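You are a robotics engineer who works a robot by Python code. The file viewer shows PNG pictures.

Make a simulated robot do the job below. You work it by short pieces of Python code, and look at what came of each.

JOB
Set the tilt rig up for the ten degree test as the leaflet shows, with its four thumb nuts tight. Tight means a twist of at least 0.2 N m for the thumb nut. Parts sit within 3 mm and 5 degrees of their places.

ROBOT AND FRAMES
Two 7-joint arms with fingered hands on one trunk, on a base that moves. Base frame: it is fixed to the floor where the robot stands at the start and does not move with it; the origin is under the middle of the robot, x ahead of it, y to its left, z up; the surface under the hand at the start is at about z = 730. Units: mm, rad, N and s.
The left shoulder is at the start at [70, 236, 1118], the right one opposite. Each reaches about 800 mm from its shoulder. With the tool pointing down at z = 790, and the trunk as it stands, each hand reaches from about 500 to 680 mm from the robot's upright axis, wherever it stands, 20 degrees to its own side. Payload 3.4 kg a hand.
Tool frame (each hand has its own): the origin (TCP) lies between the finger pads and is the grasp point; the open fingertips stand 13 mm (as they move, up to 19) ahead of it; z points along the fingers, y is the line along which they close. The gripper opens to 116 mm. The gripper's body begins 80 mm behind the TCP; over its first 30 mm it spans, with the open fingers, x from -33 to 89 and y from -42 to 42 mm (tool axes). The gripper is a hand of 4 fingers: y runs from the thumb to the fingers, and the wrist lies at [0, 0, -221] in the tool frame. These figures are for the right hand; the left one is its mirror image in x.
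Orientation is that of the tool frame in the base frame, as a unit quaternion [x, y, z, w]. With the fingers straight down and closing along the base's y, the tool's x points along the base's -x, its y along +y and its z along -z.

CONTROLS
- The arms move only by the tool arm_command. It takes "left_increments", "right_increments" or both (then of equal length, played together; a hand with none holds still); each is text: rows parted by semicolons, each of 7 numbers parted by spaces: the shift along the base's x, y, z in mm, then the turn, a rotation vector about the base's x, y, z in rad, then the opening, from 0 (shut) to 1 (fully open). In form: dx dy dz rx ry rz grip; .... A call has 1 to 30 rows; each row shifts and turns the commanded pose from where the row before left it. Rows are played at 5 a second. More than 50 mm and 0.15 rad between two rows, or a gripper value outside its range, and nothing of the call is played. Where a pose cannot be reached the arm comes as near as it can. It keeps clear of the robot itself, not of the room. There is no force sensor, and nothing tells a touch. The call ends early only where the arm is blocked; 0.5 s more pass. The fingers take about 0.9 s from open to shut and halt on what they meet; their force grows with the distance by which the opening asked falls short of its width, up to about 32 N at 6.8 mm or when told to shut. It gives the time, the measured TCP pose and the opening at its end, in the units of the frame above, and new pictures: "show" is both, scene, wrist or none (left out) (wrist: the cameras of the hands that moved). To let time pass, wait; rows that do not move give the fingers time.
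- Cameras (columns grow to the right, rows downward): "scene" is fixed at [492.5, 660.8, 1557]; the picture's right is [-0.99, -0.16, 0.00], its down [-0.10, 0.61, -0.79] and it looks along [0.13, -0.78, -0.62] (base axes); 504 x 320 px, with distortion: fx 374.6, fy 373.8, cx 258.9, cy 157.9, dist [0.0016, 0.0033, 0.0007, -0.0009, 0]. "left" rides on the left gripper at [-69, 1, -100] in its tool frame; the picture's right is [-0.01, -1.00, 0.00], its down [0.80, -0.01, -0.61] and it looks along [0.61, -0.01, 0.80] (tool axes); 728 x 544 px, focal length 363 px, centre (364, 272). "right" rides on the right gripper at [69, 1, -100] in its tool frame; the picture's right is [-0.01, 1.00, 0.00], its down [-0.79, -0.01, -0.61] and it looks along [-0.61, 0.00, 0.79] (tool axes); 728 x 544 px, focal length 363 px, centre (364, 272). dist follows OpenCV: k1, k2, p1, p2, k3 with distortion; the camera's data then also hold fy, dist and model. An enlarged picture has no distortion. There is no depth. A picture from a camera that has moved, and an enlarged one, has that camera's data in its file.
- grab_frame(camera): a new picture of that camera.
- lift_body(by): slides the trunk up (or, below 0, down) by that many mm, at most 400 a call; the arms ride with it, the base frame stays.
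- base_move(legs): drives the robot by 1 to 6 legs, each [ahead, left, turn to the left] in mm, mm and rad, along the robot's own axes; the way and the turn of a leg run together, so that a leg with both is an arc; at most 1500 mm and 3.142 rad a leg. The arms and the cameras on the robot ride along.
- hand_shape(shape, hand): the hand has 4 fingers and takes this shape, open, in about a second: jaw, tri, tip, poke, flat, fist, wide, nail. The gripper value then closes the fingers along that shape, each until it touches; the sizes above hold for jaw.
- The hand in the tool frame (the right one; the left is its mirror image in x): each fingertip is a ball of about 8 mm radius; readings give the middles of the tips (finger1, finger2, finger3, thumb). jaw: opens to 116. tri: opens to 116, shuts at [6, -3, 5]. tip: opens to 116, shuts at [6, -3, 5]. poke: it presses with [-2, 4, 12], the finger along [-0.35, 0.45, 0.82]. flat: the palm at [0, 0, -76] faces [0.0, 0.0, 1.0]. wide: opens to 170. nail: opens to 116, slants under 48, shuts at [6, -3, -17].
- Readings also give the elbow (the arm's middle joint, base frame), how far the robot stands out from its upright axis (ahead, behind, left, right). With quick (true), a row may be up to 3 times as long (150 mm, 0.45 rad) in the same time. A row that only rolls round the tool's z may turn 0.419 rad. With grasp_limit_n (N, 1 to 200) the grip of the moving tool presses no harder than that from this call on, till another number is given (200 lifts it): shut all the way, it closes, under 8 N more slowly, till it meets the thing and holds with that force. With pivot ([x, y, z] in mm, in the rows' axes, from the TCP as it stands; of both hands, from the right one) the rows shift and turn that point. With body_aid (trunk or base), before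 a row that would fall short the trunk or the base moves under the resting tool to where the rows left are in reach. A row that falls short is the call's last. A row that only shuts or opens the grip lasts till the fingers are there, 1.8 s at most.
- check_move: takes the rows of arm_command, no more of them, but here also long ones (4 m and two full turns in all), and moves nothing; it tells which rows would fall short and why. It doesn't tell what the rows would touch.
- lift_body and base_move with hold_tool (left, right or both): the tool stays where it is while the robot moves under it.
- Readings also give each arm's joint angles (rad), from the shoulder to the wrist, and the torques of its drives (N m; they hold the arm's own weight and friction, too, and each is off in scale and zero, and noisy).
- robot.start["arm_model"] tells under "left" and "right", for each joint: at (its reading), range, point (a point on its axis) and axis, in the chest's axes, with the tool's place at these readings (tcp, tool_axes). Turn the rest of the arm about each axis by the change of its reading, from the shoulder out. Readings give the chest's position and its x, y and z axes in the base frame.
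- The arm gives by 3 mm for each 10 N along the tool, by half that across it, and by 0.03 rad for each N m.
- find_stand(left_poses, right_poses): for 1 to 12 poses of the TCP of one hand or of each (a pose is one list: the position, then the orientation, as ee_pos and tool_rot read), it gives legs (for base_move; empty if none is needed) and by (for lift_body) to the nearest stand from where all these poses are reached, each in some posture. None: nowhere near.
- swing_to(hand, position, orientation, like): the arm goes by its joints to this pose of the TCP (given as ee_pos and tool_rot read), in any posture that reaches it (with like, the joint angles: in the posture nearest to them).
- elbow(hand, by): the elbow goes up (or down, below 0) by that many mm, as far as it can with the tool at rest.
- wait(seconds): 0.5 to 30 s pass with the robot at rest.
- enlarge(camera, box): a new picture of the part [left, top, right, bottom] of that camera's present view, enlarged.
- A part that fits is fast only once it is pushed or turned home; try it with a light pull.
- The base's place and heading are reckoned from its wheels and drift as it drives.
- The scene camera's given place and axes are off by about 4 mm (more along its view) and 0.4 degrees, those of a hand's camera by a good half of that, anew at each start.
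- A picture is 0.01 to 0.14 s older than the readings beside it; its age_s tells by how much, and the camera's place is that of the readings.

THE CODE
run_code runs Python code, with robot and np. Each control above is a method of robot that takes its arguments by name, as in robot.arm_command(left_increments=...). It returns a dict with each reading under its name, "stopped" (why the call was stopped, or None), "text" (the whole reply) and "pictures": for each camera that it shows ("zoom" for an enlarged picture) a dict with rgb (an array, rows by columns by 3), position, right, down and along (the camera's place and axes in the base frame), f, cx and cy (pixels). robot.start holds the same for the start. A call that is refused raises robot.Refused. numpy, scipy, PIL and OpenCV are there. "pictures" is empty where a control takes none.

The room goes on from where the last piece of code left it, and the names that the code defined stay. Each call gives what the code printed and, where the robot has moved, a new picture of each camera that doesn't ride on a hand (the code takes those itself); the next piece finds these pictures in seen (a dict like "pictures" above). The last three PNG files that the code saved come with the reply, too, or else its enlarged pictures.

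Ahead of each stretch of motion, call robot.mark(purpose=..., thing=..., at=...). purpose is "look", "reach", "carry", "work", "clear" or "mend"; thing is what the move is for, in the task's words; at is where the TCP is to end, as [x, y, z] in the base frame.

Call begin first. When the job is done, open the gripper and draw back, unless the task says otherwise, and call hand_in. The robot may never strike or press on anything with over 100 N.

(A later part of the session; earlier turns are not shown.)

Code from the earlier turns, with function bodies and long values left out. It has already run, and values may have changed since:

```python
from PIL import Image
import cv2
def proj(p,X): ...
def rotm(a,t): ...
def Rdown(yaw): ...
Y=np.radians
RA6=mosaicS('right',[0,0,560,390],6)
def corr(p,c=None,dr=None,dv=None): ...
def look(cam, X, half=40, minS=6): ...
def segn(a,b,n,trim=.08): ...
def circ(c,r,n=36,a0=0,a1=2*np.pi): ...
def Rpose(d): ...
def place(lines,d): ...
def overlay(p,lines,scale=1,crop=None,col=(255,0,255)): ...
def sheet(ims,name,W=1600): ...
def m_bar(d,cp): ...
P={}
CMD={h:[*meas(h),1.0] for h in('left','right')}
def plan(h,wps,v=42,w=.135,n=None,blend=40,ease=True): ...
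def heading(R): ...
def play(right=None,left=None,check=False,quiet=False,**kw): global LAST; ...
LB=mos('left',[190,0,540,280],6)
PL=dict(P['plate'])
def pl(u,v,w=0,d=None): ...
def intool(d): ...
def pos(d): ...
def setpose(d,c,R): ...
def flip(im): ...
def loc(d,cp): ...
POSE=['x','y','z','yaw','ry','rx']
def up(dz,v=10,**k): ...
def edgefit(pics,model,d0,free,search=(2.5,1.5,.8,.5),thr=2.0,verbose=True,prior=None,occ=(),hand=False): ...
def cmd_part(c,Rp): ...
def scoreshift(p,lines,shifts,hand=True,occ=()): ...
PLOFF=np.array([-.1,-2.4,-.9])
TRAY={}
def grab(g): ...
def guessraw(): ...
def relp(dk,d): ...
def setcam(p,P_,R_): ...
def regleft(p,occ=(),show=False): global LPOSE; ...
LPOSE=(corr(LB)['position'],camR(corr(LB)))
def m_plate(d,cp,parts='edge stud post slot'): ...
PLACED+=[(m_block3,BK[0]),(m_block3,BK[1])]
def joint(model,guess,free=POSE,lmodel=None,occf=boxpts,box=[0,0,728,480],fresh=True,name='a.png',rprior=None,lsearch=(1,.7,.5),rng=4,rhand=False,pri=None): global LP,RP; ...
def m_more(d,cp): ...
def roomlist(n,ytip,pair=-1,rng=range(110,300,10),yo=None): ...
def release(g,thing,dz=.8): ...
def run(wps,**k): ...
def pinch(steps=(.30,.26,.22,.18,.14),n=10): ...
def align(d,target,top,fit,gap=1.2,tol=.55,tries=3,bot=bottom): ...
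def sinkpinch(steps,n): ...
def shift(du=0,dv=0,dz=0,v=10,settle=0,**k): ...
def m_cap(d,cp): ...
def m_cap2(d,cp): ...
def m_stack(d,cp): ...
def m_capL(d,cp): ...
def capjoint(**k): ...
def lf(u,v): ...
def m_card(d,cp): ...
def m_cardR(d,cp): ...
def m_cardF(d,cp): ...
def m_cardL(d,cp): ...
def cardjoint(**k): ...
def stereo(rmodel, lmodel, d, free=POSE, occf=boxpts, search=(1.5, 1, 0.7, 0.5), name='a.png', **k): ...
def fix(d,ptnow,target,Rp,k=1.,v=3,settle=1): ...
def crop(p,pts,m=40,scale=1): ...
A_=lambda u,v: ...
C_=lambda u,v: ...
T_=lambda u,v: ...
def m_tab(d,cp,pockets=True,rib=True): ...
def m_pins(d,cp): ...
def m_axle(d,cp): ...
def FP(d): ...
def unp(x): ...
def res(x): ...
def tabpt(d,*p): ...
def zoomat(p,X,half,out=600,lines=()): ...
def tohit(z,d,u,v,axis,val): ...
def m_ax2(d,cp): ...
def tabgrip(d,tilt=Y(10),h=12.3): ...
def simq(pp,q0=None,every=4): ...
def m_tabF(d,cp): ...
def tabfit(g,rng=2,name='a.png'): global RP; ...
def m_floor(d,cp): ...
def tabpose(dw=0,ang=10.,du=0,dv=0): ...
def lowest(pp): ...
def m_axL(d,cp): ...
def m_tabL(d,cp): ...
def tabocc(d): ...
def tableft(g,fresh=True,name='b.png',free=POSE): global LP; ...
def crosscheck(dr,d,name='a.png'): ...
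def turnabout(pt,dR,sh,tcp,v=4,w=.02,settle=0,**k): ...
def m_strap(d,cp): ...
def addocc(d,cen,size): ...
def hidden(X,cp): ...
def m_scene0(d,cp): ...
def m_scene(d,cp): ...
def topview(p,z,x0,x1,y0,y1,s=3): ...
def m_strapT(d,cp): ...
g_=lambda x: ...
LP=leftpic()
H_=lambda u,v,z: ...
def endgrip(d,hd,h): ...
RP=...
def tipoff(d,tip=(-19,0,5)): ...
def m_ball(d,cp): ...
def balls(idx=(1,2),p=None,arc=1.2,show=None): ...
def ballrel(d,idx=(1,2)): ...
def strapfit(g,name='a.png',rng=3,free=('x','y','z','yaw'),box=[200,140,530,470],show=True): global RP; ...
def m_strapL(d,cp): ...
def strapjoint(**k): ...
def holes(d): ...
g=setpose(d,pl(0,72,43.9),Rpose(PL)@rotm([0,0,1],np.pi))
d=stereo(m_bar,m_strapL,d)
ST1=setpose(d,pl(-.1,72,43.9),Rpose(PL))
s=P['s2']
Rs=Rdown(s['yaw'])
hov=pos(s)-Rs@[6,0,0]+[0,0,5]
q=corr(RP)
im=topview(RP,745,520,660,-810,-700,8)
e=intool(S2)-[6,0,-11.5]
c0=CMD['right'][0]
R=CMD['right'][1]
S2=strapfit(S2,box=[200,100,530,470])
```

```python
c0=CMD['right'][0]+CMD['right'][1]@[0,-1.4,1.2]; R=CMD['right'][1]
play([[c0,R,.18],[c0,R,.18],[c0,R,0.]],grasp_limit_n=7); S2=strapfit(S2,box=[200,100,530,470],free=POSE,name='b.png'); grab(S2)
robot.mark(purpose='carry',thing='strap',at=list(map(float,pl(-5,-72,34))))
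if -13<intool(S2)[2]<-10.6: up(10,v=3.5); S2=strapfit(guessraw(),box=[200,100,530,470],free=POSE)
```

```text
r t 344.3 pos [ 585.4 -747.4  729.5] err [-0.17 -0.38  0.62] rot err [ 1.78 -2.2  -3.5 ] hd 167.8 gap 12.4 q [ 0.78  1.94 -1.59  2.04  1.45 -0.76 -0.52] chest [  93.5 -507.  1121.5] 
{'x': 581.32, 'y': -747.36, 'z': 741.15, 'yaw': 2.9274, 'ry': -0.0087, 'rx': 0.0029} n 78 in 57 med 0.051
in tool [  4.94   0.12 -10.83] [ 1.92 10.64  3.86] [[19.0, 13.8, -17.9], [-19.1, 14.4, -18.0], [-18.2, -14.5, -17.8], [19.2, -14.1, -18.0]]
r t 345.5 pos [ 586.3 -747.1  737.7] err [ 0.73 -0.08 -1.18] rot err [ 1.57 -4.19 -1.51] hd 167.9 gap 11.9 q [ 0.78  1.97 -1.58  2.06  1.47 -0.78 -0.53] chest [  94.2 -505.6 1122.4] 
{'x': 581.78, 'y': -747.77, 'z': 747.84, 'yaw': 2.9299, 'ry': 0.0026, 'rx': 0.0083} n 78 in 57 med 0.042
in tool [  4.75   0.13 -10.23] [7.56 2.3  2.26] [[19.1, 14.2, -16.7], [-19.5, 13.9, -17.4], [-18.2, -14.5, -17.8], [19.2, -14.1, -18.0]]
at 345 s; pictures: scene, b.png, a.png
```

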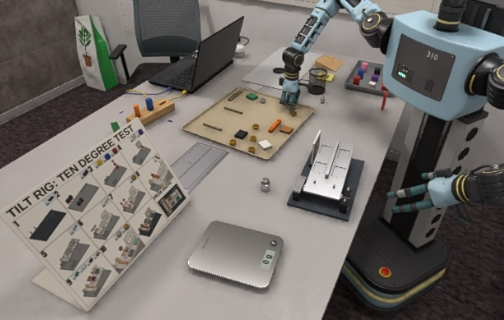

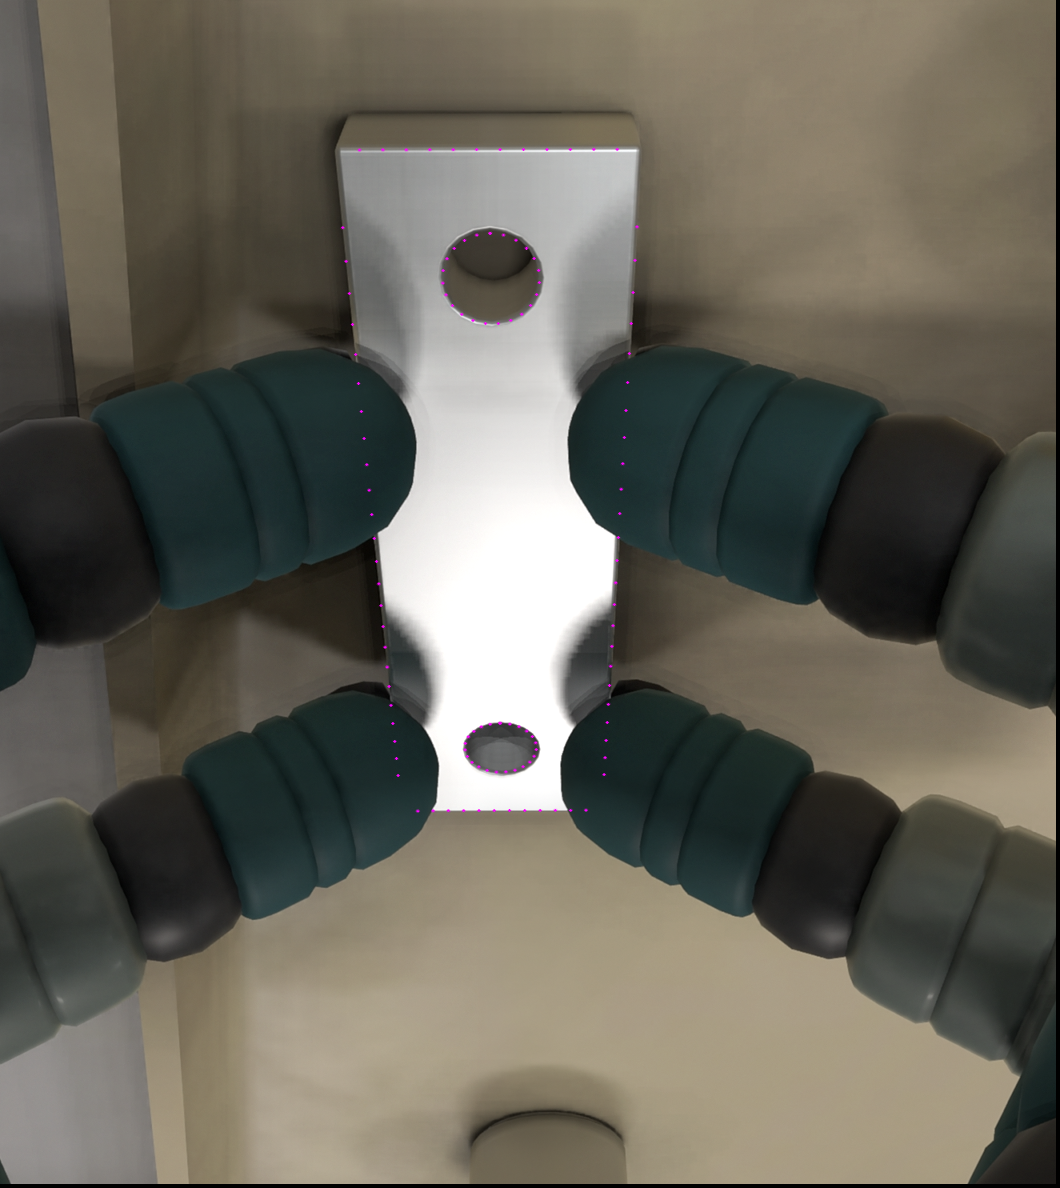

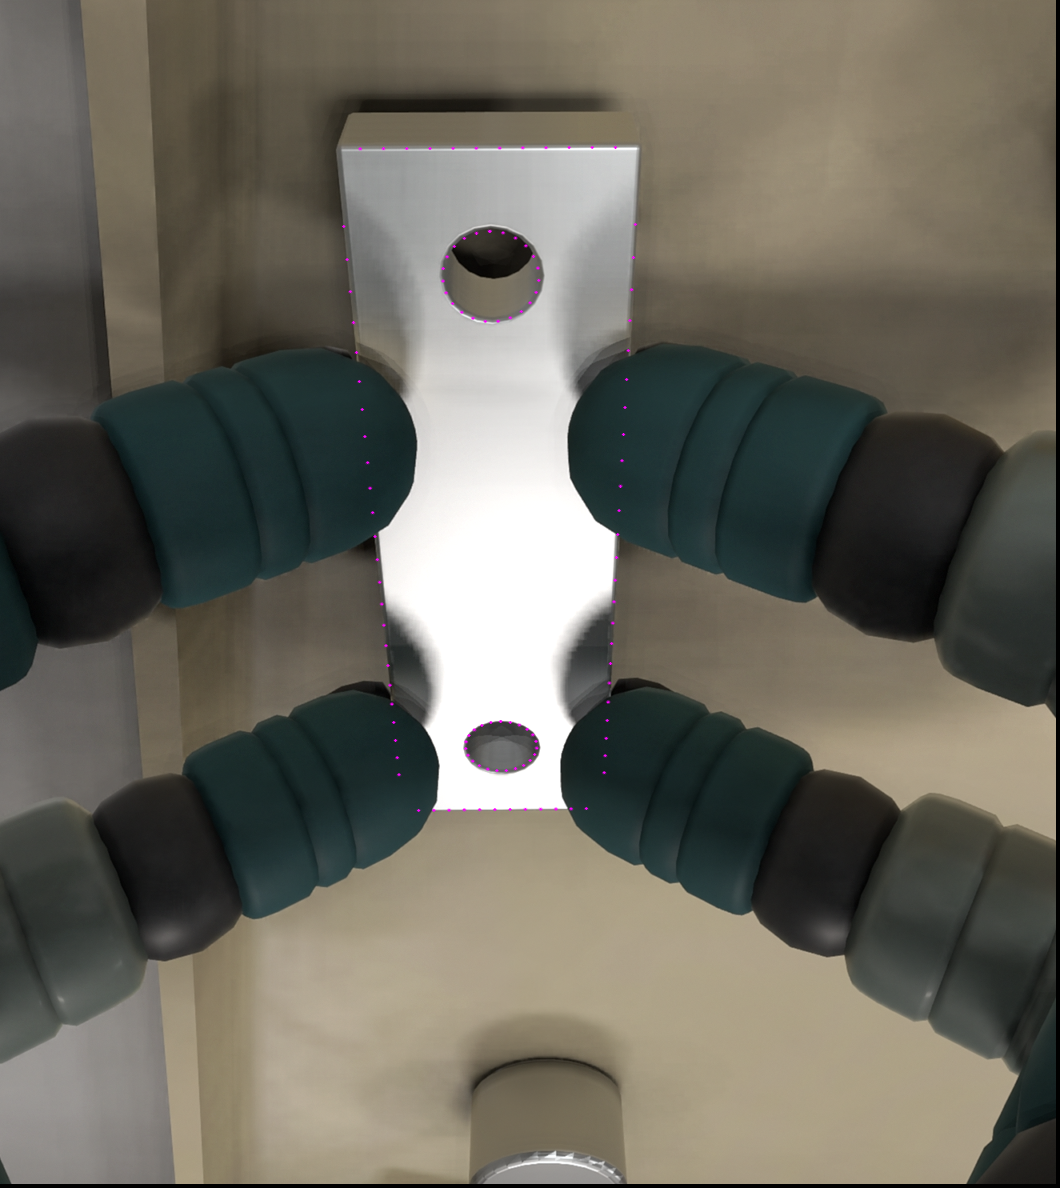

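```python
grab(S2); z0=intool(S2)[2]; TRAY.pop('s2')
c1,R1=cmd_part(pl(0,-72,52.4+8+3.5),Rpose(PL)); c1=c1+PLOFF+[0,0,1.]; print(c1,heading(R1),R1[:,2])
c0=CMD['right'][0]
wps=[(c0+[3,25,70],),(np.array([575,-500,865.]),Rdown(Y(195))),(np.array([440,-270,862.]),Rdown(Y(243))),(c1+[0,0,28],R1),(c1,R1)]
pp=plan('right',wps,v=36); ok=play(pp,check=True)
play(pp[:2],quiet=True); S2=strapfit(guessraw(),box=[200,100,530,470],free=POSE,show=False)
if ok and abs(intool(S2)[2]-z0)<.25:
    wps[0]=(c0+[3,25,85],); run(wps,v=36); d=strapjoint(); d=stereo(m_bar,m_strapL,d); a,b=holes(d)
```

```text
[ 355.01 -169.09  796.09] 258.66815703288296 [-0.01 -0.   -1.  ]
22 rows: every row is in reach
right 
{'x': 583.45, 'y': -732.58, 'z': 793.79, 'yaw': 2.9292, 'ry': -0.0037, 'rx': 0.008} n 78 in 56 med 0.039
in tool [  4.88   0.3  -10.39] [8.7  6.82 1.99] [[19.1, 14.2, -16.7], [-19.5, 13.9, -17.4], [-18.2, -14.5, -17.8], [19.7, -13.5, -18.5]]
21 rows: every row is in reach
right 
r t 351.8 pos [ 358.2 -169.7  796.9] err [ 3.19 -0.61  0.81] rot err [-1.38 -2.74  2.4 ] hd 258.8 gap 11.2 q [ 1.16 -0.04 -1.42  1.34  1.13 -1.62 -0.93] chest [  94.1 -504.  1119.1] 
{'x': 357.09, 'y': -174.39, 'z': 806.04, 'yaw': -1.7738, 'ry': -0.0133, 'rx': 0.0197} n 96 in 78 med 0.051
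{'x': 356.15, 'y': -172.44, 'z': 807.14, 'yaw': -1.7711, 'ry': -0.0123, 'rx': 0.022} n 276 in 171 med 0.120
 shift [-0.94  1.95  1.1 ] pose [  0.7  -69.8   64.81] [  0.14 -12.29  22.02] in tool [  4.76   0.21 -10.01]
{'x': 356.32, 'y': -172.46, 'z': 806.82, 'yaw': -1.7763, 'ry': 0.0042, 'rx': 0.0122} n 208 in 124 med 0.152
 stereo [  0.69 -69.63  64.49] [-5.07  4.18 12.19]
hole bottoms [ 26.65 -69.66  56.38] [-25.35 -69.4   56.6 ]
at 352 s; pictures: scene, a.png
```

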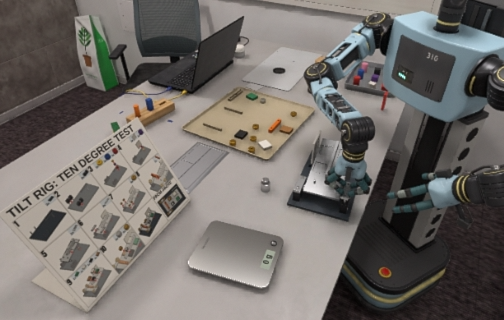

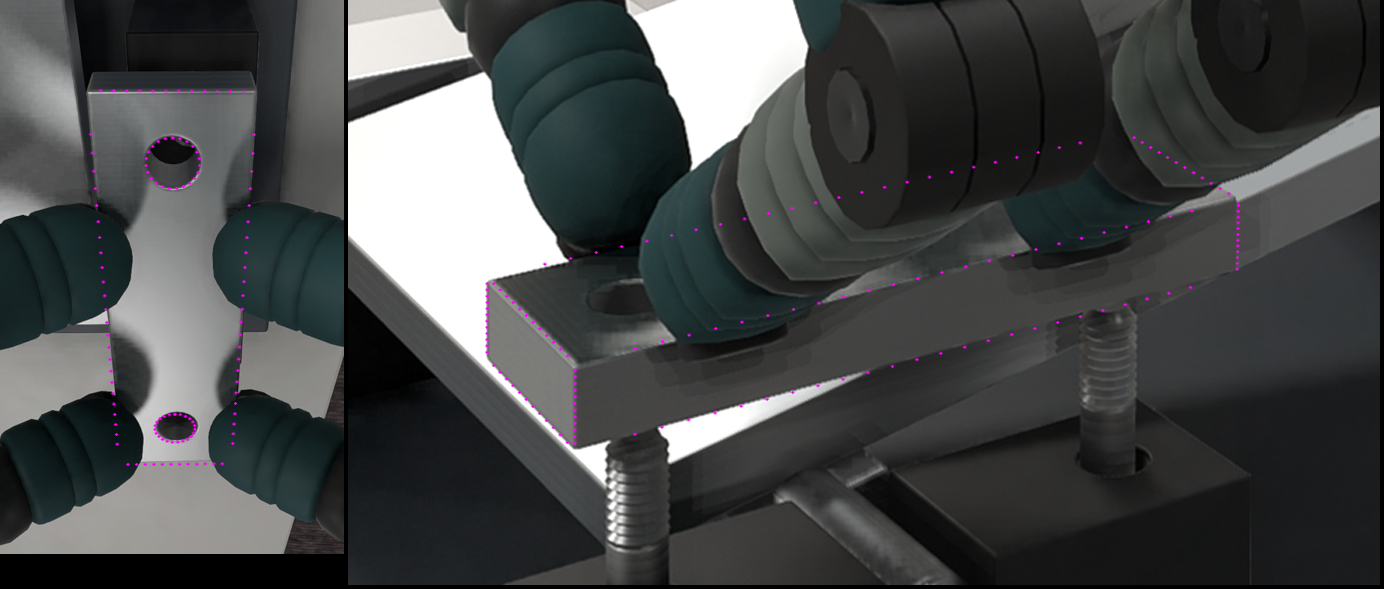

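```python
cr=corr(RP)['position']; sheet([overlay(RP,m_scene(PL,cr)+m_bar(d,cr),.8)],'a.png',2000)
sheet([flip(overlay(LP,m_scene(PL,corr(LP)['position'])+m_strapL(d,corr(LP)['position']),.9))],'b.png',2000); print(LPOSE[0])
```

```text
[126.95  15.75 926.  ]
at 352 s; pictures: a.png, b.png
```

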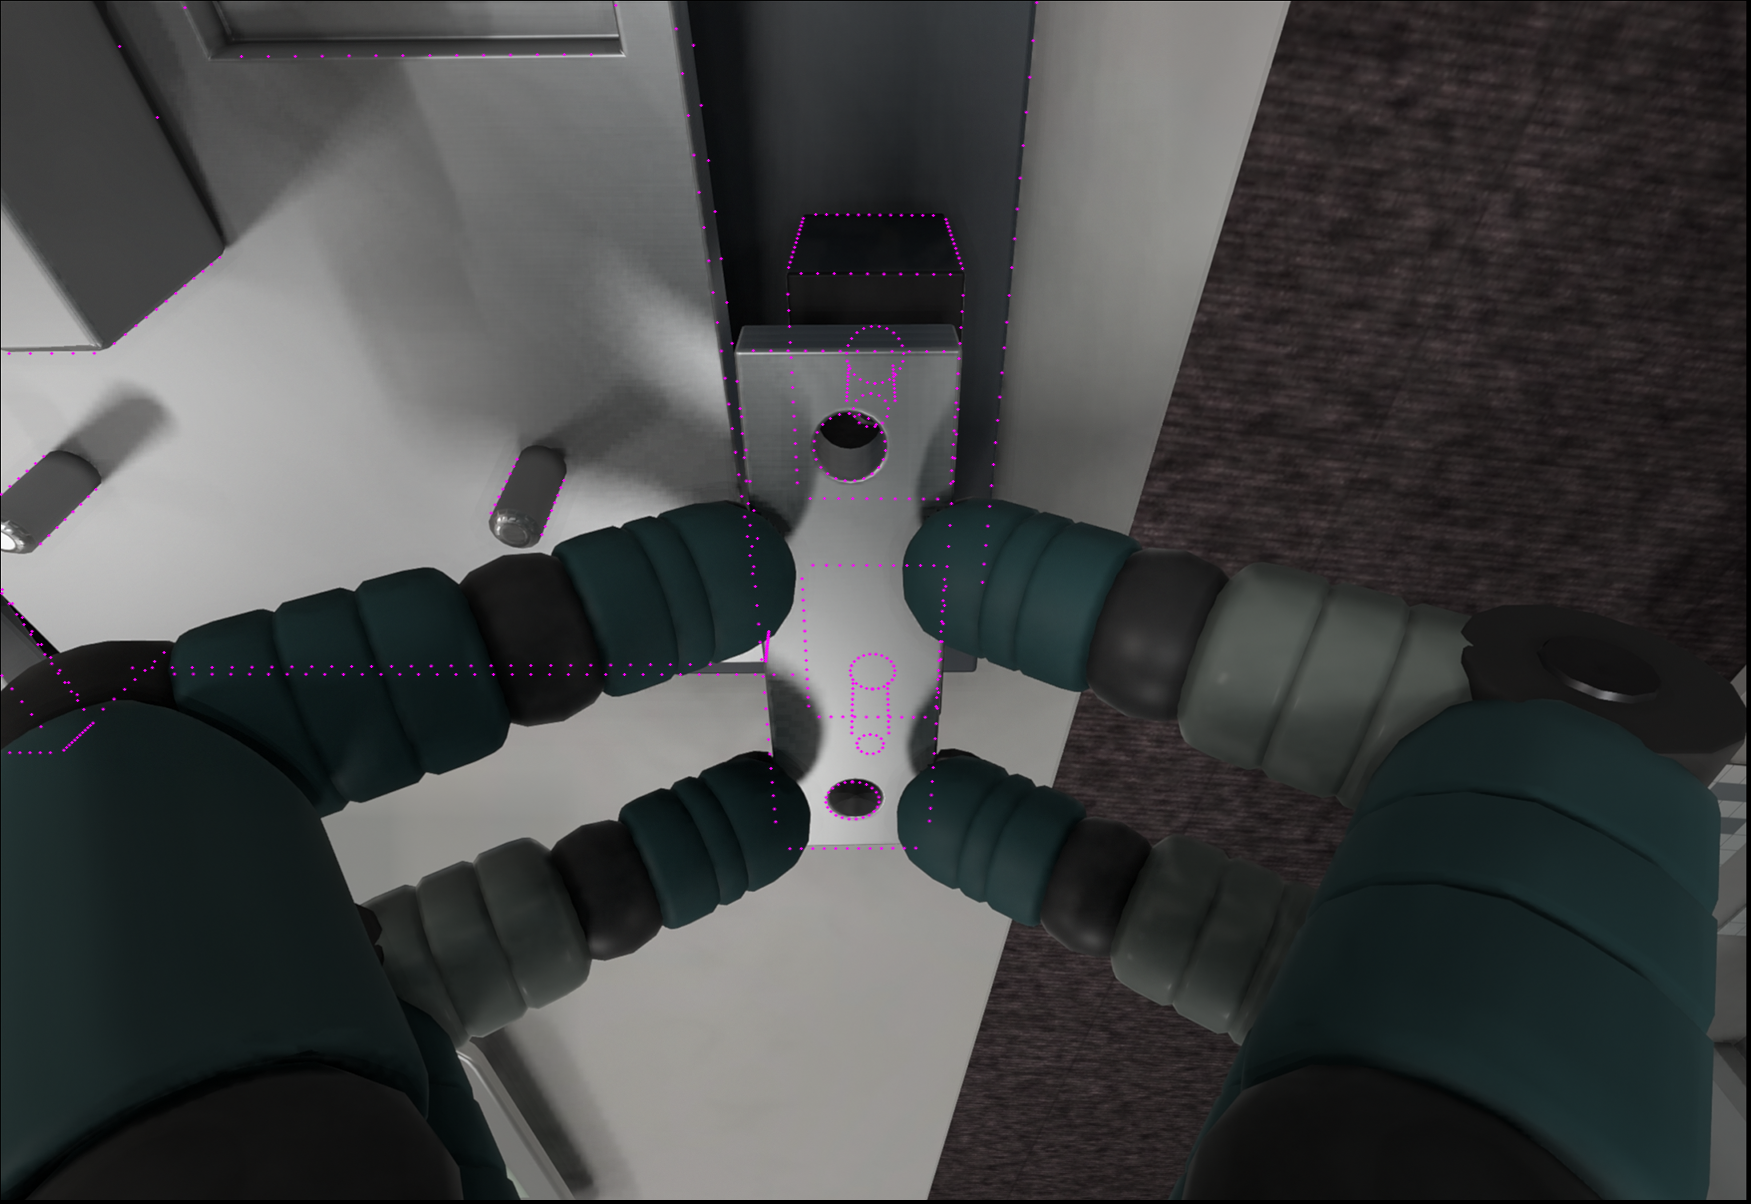

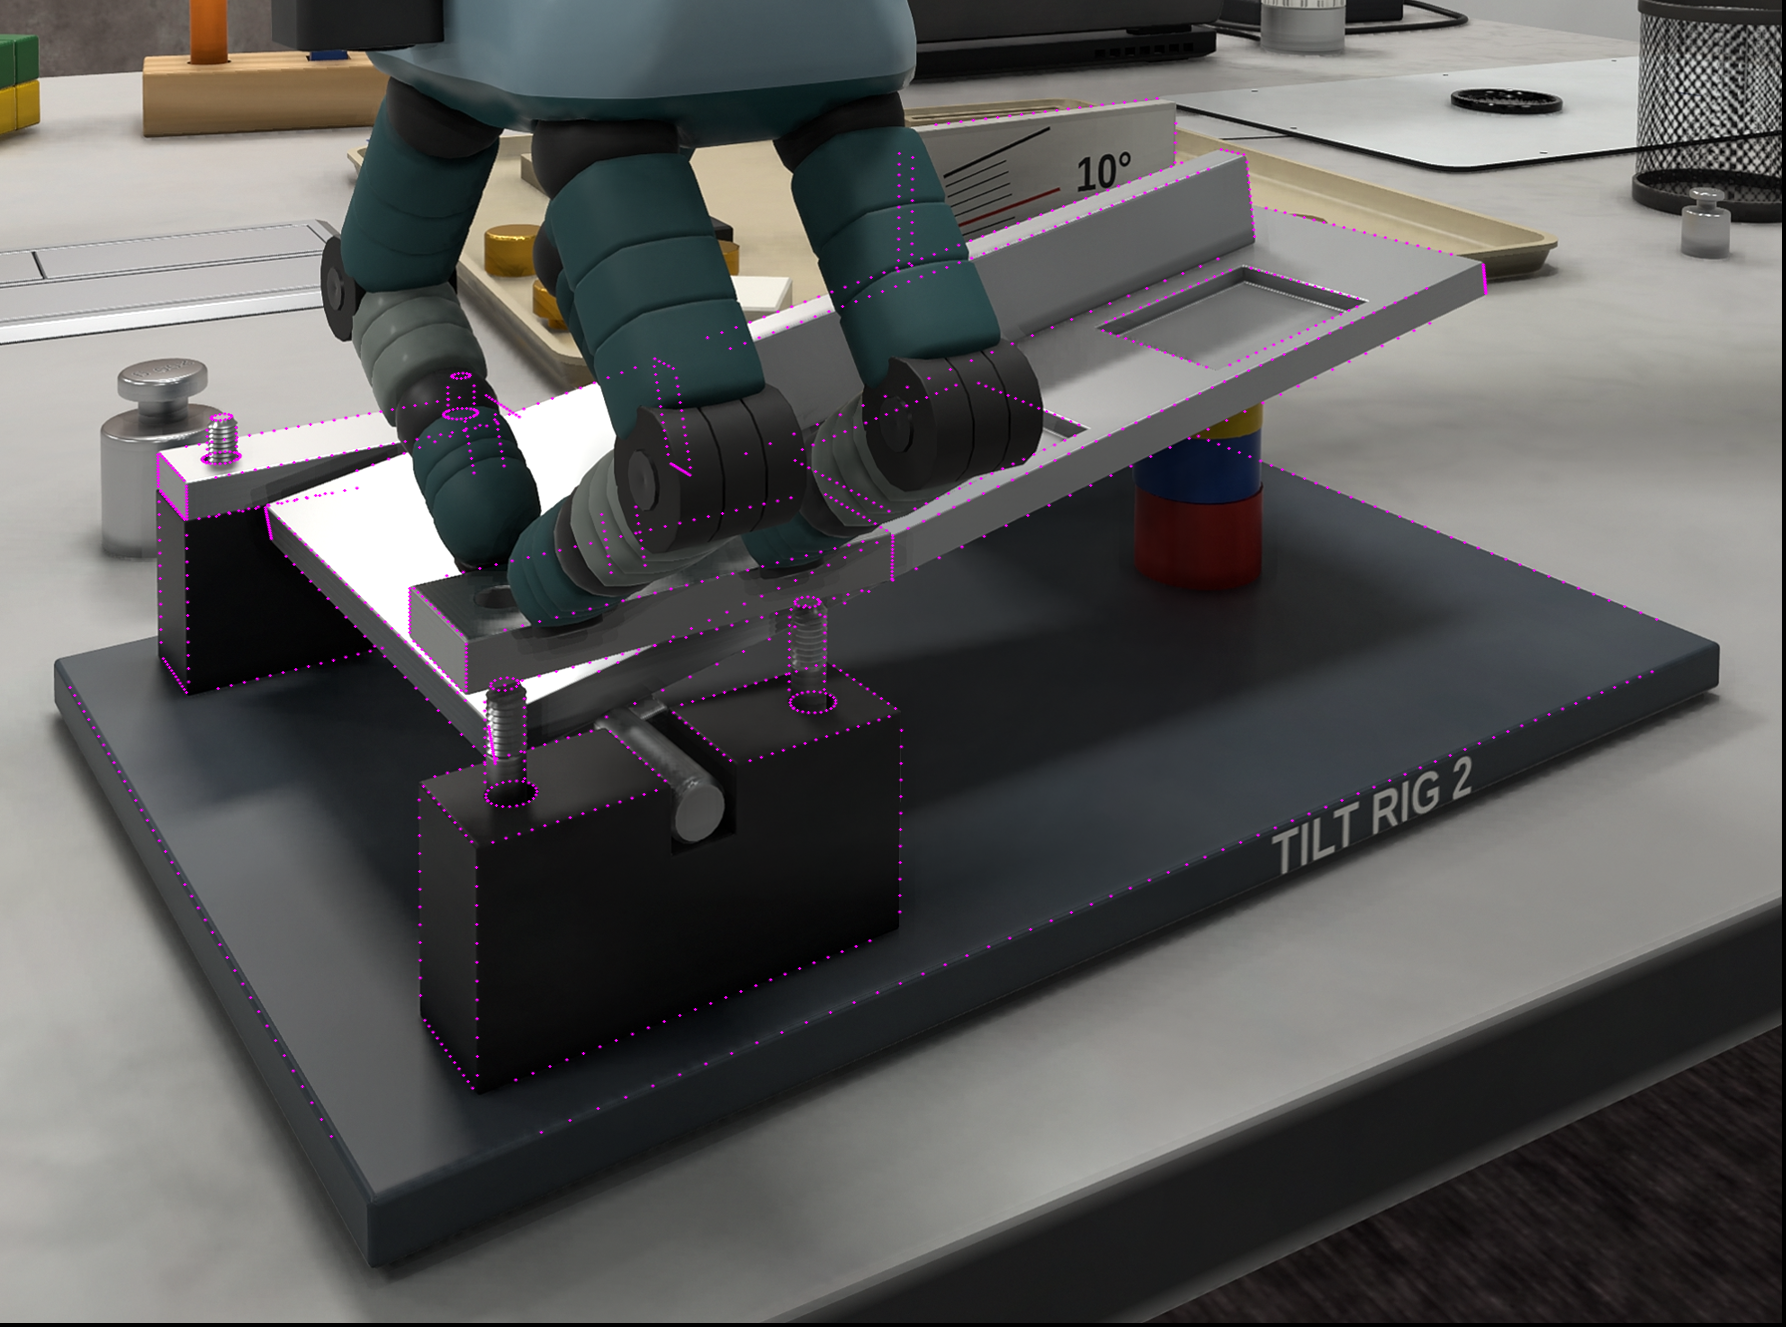

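```python
shift(-.65,-2.3,-2.4,v=3,settle=1); d=strapjoint(); d=stereo(m_bar,m_strapL,d); a,b=holes(d)
```

```text
r t 352.6 pos [ 354.6 -168.7  793.9] err [ 1.72 -0.71  0.21] rot err [-2.65 -1.19  2.4 ] hd 258.8 gap 11.2 q [ 1.15 -0.04 -1.42  1.34  1.13 -1.62 -0.92] chest [  94.  -503.9 1119.1] 
{'x': 354.8, 'y': -173.38, 'z': 803.92, 'yaw': -1.7739, 'ry': -0.0132, 'rx': 0.0219} n 96 in 79 med 0.044
{'x': 352.79, 'y': -171.52, 'z': 804.73, 'yaw': -1.7713, 'ry': -0.0135, 'rx': 0.0218} n 269 in 186 med 0.123
 shift [-2.01  1.86  0.81] pose [  0.46 -73.29  62.4 ] [ -0.02 -13.47  21.82] in tool [  4.78   0.21 -10.03]
{'x': 352.99, 'y': -171.76, 'z': 804.46, 'yaw': -1.7798, 'ry': -0.0041, 'rx': 0.0095} n 213 in 137 med 0.137
 stereo [  0.66 -73.04  62.13] [-8.54 -4.05  9.54]
hole bottoms [ 26.69 -73.19  54.23] [-25.31 -72.74  54.02]
at 353 s; pictures: scene, a.png
```

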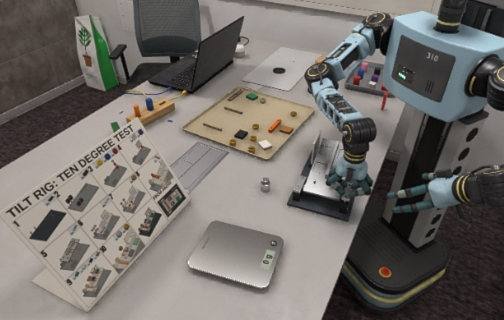

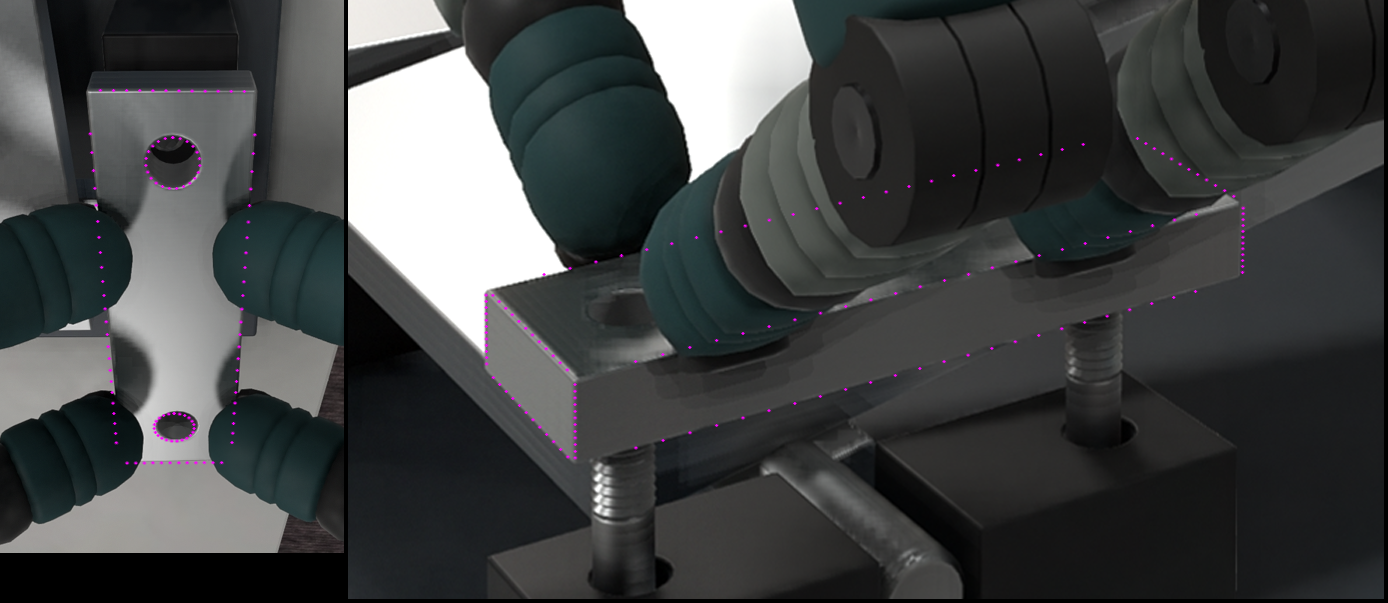

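```python
c0=CMD['right'][0]+Rpose(PL)@[-.55,.85,0]; R=CMD['right'][1]
play([[c0-[0,0,dz],R,0.] for dz in(.2,.8,2.2,3.8,5.2)]); d=strapjoint(); d=stereo(m_bar,m_strapL,d); a,b=holes(d)
```

```text
r t 353.9 pos [ 353.9 -169.7  787.7] err [ 0.07 -2.08 -0.79] rot err [-1.38 -2.73  3.67] hd 258.9 gap 11.3 q [ 1.14 -0.04 -1.43  1.33  1.12 -1.61 -0.93] chest [  94.3 -503.9 1119.1] 
{'x': 352.93, 'y': -174.4, 'z': 798.18, 'yaw': -1.7707, 'ry': -0.0149, 'rx': 0.0224} n 96 in 79 med 0.046
{'x': 352.97, 'y': -172.01, 'z': 798.31, 'yaw': -1.7732, 'ry': -0.0122, 'rx': 0.0252} n 257 in 188 med 0.106
 shift [0.04 2.39 0.14] pose [  0.91 -73.    55.98] [ -1.92 -12.2   25.15] in tool [  4.78   0.16 -10.03]
{'x': 353.07, 'y': -172.18, 'z': 798.12, 'yaw': -1.7768, 'ry': -0.0072, 'rx': 0.0052} n 213 in 135 med 0.129
 stereo [  1.06 -72.88  55.78] [-5.56 -7.23  5.2 ]
hole bottoms [ 27.12 -72.98  47.97] [-24.88 -72.69  47.59]
at 354 s; pictures: scene, a.png
```

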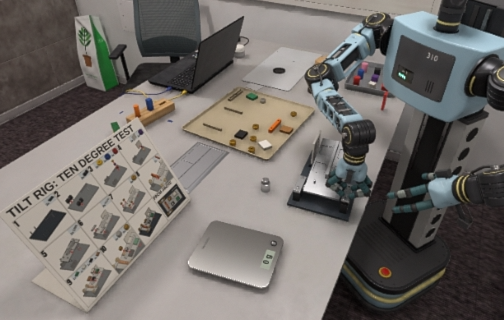

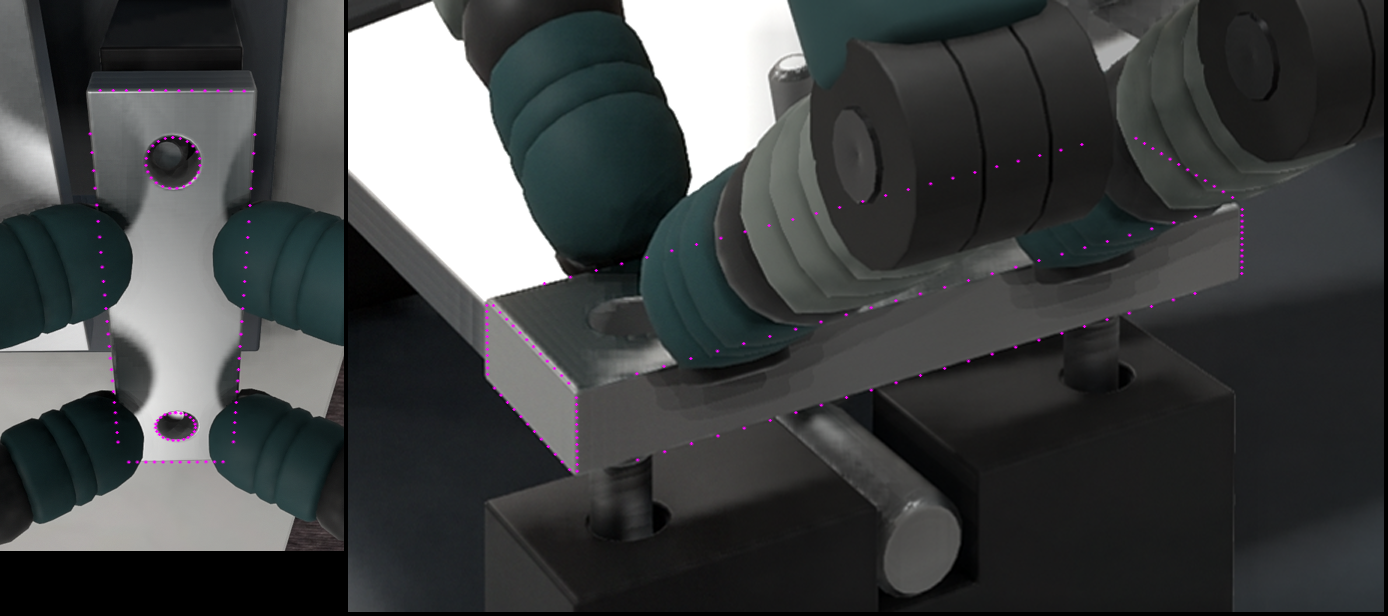

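```python
shift(-.8,.6,-8,v=4,quiet=True)
robot.mark(purpose='clear',thing='strap',at=list(map(float,CMD['right'][0]+[0,0,60])))
c0=CMD['right'][0]; R=CMD['right'][1]; play([[c0,R,.14],[c0+[0,0,1],R,.2],[c0+[0,0,4],R,.22],[c0+[0,0,12],R,.24],[c0+[0,0,24],R,.26]])
g=setpose(d,pl(0,-72,43.9),Rpose(PL))
d=joint(m_bar,g,lmodel=m_strapL,rng=4,box=[0,0,728,500]); d=stereo(m_bar,m_strapL,d); holes(d)
z=look('left',pl(-26,-72,48),10); Image.fromarray(flip(z['rgb'])).resize((1456,1088),Image.BICUBIC).save('b.png')
```

```text
r t 356.8 pos [ 354.4 -168.8  804.4] err [-0.17 -1.84 -0.09] rot err [-1.38 -2.74  2.4 ] hd 258.8 gap 30.3 q [ 1.16 -0.04 -1.41  1.35  1.13 -1.64 -0.92] chest [  94.  -503.9 1119.1] 
{'x': 354.42, 'y': -172.36, 'z': 787.09, 'yaw': -1.7676, 'ry': -0.0151, 'rx': -0.0014} n 116 in 96 med 0.035
{'x': 353.8, 'y': -170.83, 'z': 786.59, 'yaw': -1.7665, 'ry': -0.0115, 'rx': 0.0027} n 343 in 223 med 0.121
 shift [-0.62  1.53 -0.5 ] pose [ -0.41 -72.43  44.25] [  4.8  -11.48   2.69] in tool [ 4.49 -0.68 17.18]
{'x': 353.79, 'y': -170.87, 'z': 786.49, 'yaw': -1.7673, 'ry': 0.0028, 'rx': 0.0003} n 262 in 197 med 0.074
 stereo [ -0.37 -72.43  44.16] [4.01 2.84 0.28]
hole bottoms [ 25.6  -72.32  36.08] [-26.4  -72.53  36.23]
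at 357 s; pictures: scene, a.png, b.png
```

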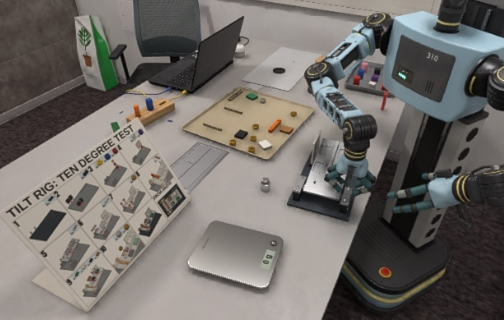

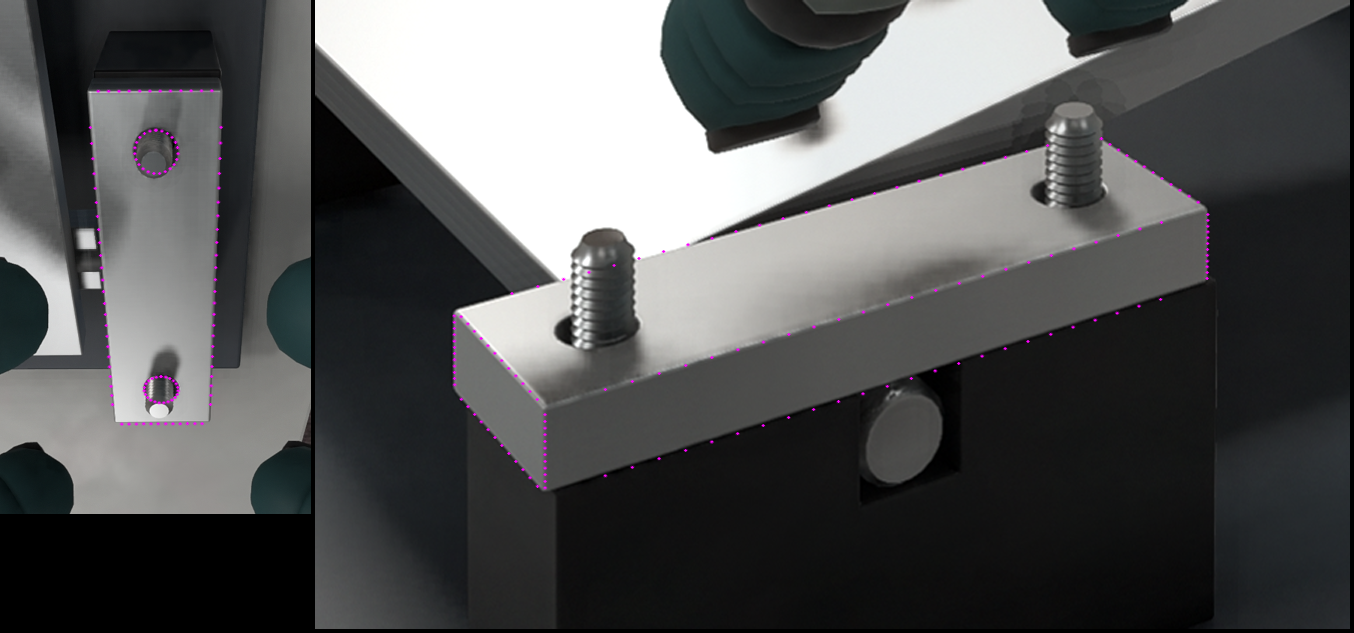

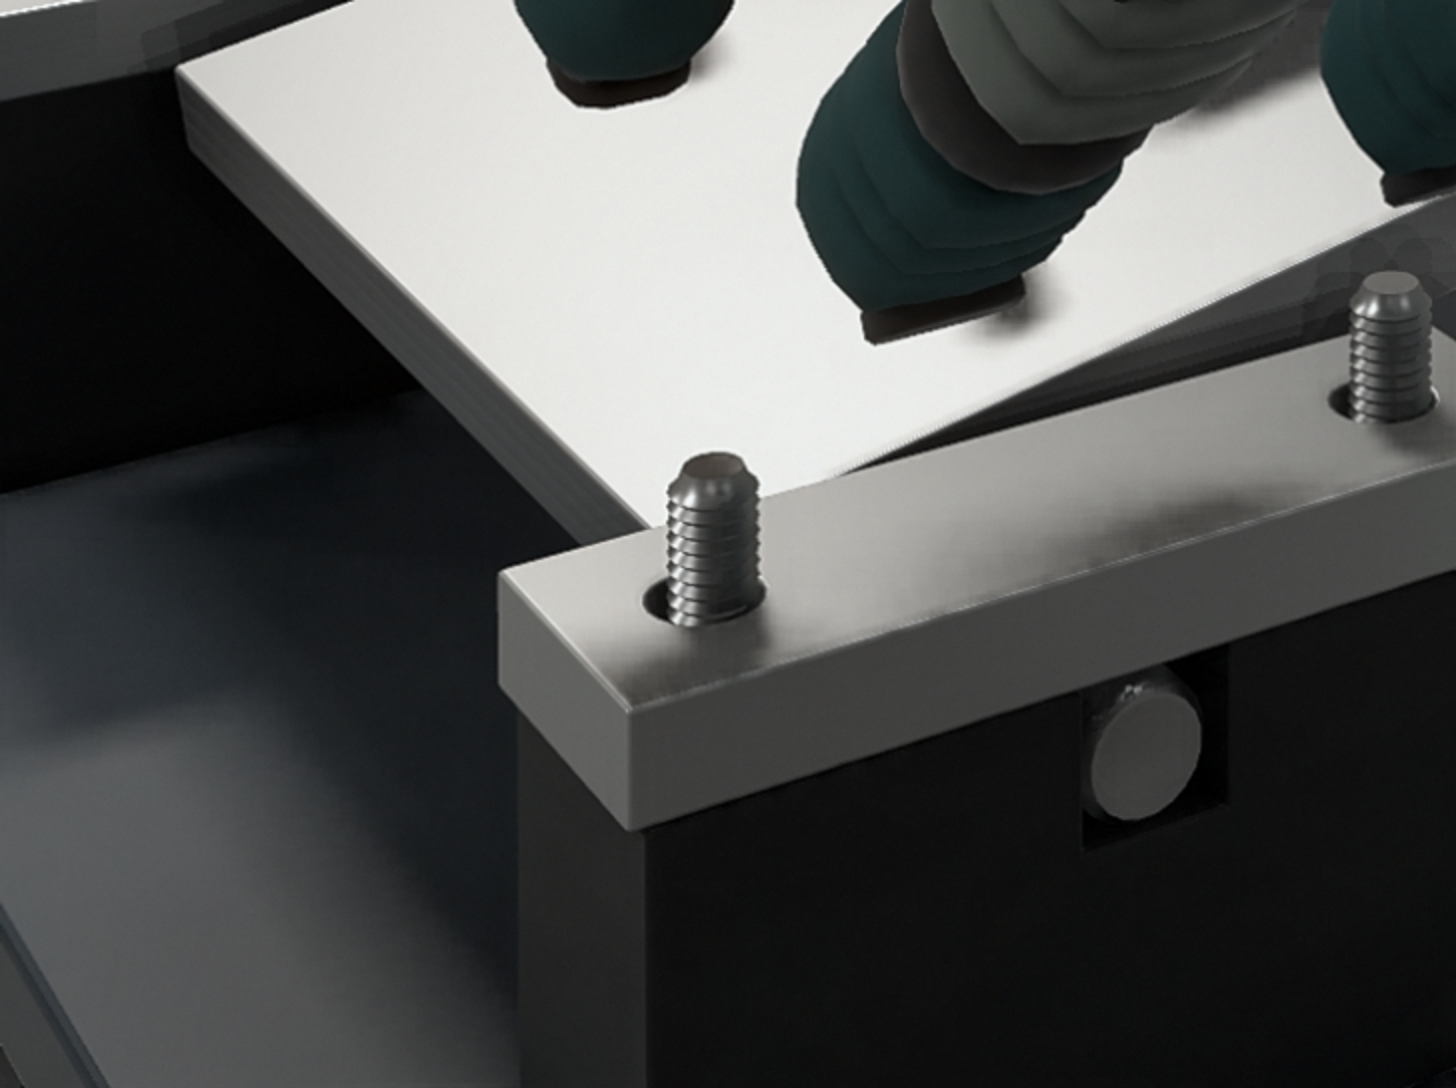

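```python
ST2=setpose(d,pl(-.4,-72.4,43.9),Rpose(PL)@rotm([0,0,1],.004)); PLACED.append((m_strap,ST2)); addocc(ST2,(0,0,-4),(72,22,8))
def poly(r,z,n=4):
    a=np.arange(13)*np.pi/6; V=np.stack([r*np.cos(a),r*np.sin(a),z+0*a],1); return [segn(V[i],V[i+1],n,.18) for i in range(12)]
def m_nutT(d,cp): return place(poly(d['r']-.25,0)+[circ([0,0,0],d['hr'],24)],d)
def m_nutS(d,cp,collar=True):
    c=loc(d,cp); a=np.arctan2(c[1],c[0]); fa=(np.arange(12)+.5)*np.pi/6; r0=d.get('ref',d)['r']; vis=c[0]*np.cos(fa)+c[1]*np.sin(fa)>r0*.966; L=[]
    T=poly(d['r']-.2,-.1); B=poly(d['r']-.15,-d['hh'])
    for i in range(12):
        L.append(T[i])
        if vis[i]: L.append(B[i])
        if vis[i]!=vis[i-1]: v=d['r']*np.array([np.cos(i*np.pi/6),np.sin(i*np.pi/6),0]); L.append(segn(v-[0,0,1],v-[0,0,d['hh']-1],8,0))
    if collar and c[2]<.7*np.hypot(c[0],c[1]): L.append(circ([0,0,-d['H']],d['cr'],16,a-1.2,a+1.2))
    return place(L,d)
def nutyaw(p,g,model=m_nutT,rng=3,zs=(0,)):
    best=None; q=corr(p); G2=np.array([[a,b_,z] for a in np.arange(-rng,rng+.01,.4) for b_ in np.arange(-rng,rng+.01,.4) for z in zs])
    for y in np.arange(0,30,3.):
        e=dict(g,yaw=Y(y)); s=scoreshift(p,model(e,q['position']),G2)
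        if best is None or s.max()>best[0]: best=(s.max(),setpose(e,pos(e)+G2[s.argmax()],Rpose(e)))
    return best[1]
ims=[]
for n in('n1','n2','n3','n4'):
    P[n].update(r=13,hr=3.3,hh=10,H=14,cr=7,z=746.7)
    for p in (RA6,LB):
        q=corr(p); uv=proj(q,pos(P[n]))
        if not(50<uv[0]<q['rgb'].shape[1]-50 and 50<uv[1]<q['rgb'].shape[0]-50): continue
        e=nutyaw(p,P[n],m_nutS); e=edgefit([p],m_nutS,e,['x','y','yaw','r','hh']+(['H','cr'] if p is LB else []),search=(1,.7,.5),thr=1,prior=dict(x=2,y=2)); ims.append(zoomat(p,pos(e)-[0,0,5],20,450,m_nutS(e,q['position']))['rgb'])
    print(n); roomlist(n,24,-1,range(180,330,15))
sheet(ims,'a.png',1850)
```

```text
{'x': 700.08, 'y': -554.5, 'yaw': 0.2085, 'r': 13.05, 'hh': 11.01} n 86 in 81 med 0.034
{'x': 702.8, 'y': -557.79, 'yaw': 0.2447, 'r': 12.59, 'hh': 11.1, 'H': 14.0, 'cr': 7.0} n 45 in 14 med 0.416
n1
180 pinch 23 black other 7 orange | 195 pinch 28 black other 3 orange | 210 pinch 32 orange other 4 orange | 225 pinch 27 orange other 9 orange | 240 pinch 24 orange other 16 orange | 255 pinch 24 orange other 26 orange | 270 pinch 25 orange other 37 orange | 285 pinch 28 orange other 48 orange | 300 pinch 23 black other 49 black | 315 pinch 19 black other 37 black | 
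{'x': 694.67, 'y': -471.56, 'yaw': -0.0277, 'r': 13.17, 'hh': 10.62} n 82 in 65 med 0.055
{'x': 696.92, 'y': -474.17, 'yaw': 0.045, 'r': 13.43, 'hh': 9.81, 'H': 12.88, 'cr': 7.92} n 90 in 58 med 0.101
n2
180 pinch 15 white other -17 white | 195 pinch 9 white other -12 white | 210 pinch 3 white other -5 white | 225 pinch 2 white other 5 white | 240 pinch 3 white other 17 white | 255 pinch 6 white other 8 black | 270 pinch 8 black other -3 black | 285 pinch 11 black other -9 black | 300 pinch 15 black other -13 black | 315 pinch 21 black other -13 black | 
{'x': 687.54, 'y': -401.43, 'yaw': 0.3872, 'r': 12.89, 'hh': 10.46} n 86 in 61 med 0.131
{'x': 688.99, 'y': -403.37, 'yaw': 0.6914, 'r': 13.35, 'hh': 9.78, 'H': 14.79, 'cr': 7.34} n 104 in 86 med 0.078
n3
180 pinch -12 wall other -11 white | 195 pinch -9 wall other -11 white | 210 pinch -5 wall other -8 white | 225 pinch 0 wall other -6 white | 240 pinch 7 wall other -11 white | 255 pinch 8 wall other -12 white | 270 pinch 2 wall other -9 white | 285 pinch -4 wall other -5 white | 300 pinch -8 wall other 6 n2 | 315 pinch -12 wall other 4 wall | 
{'x': 562.42, 'y': -680.13, 'yaw': 0.4248, 'r': 12.8, 'hh': 9.79, 'H': 15.04, 'cr': 6.53} n 103 in 72 med 0.095
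n4
180 pinch 41 wall other 5 wall | 195 pinch 35 wall other 5 wall | 210 pinch 31 wall other 7 wall | 225 pinch 28 wall other 12 wall | 240 pinch 26 wall other 19 wall | 255 pinch 26 wall other 29 wall | 270 pinch 27 wall other 37 wall | 285 pinch 30 wall other 36 wall | 300 pinch 34 wall other 38 wall | 315 pinch 39 wall other 43 wall |
at 357 s; pictures: a.png
```

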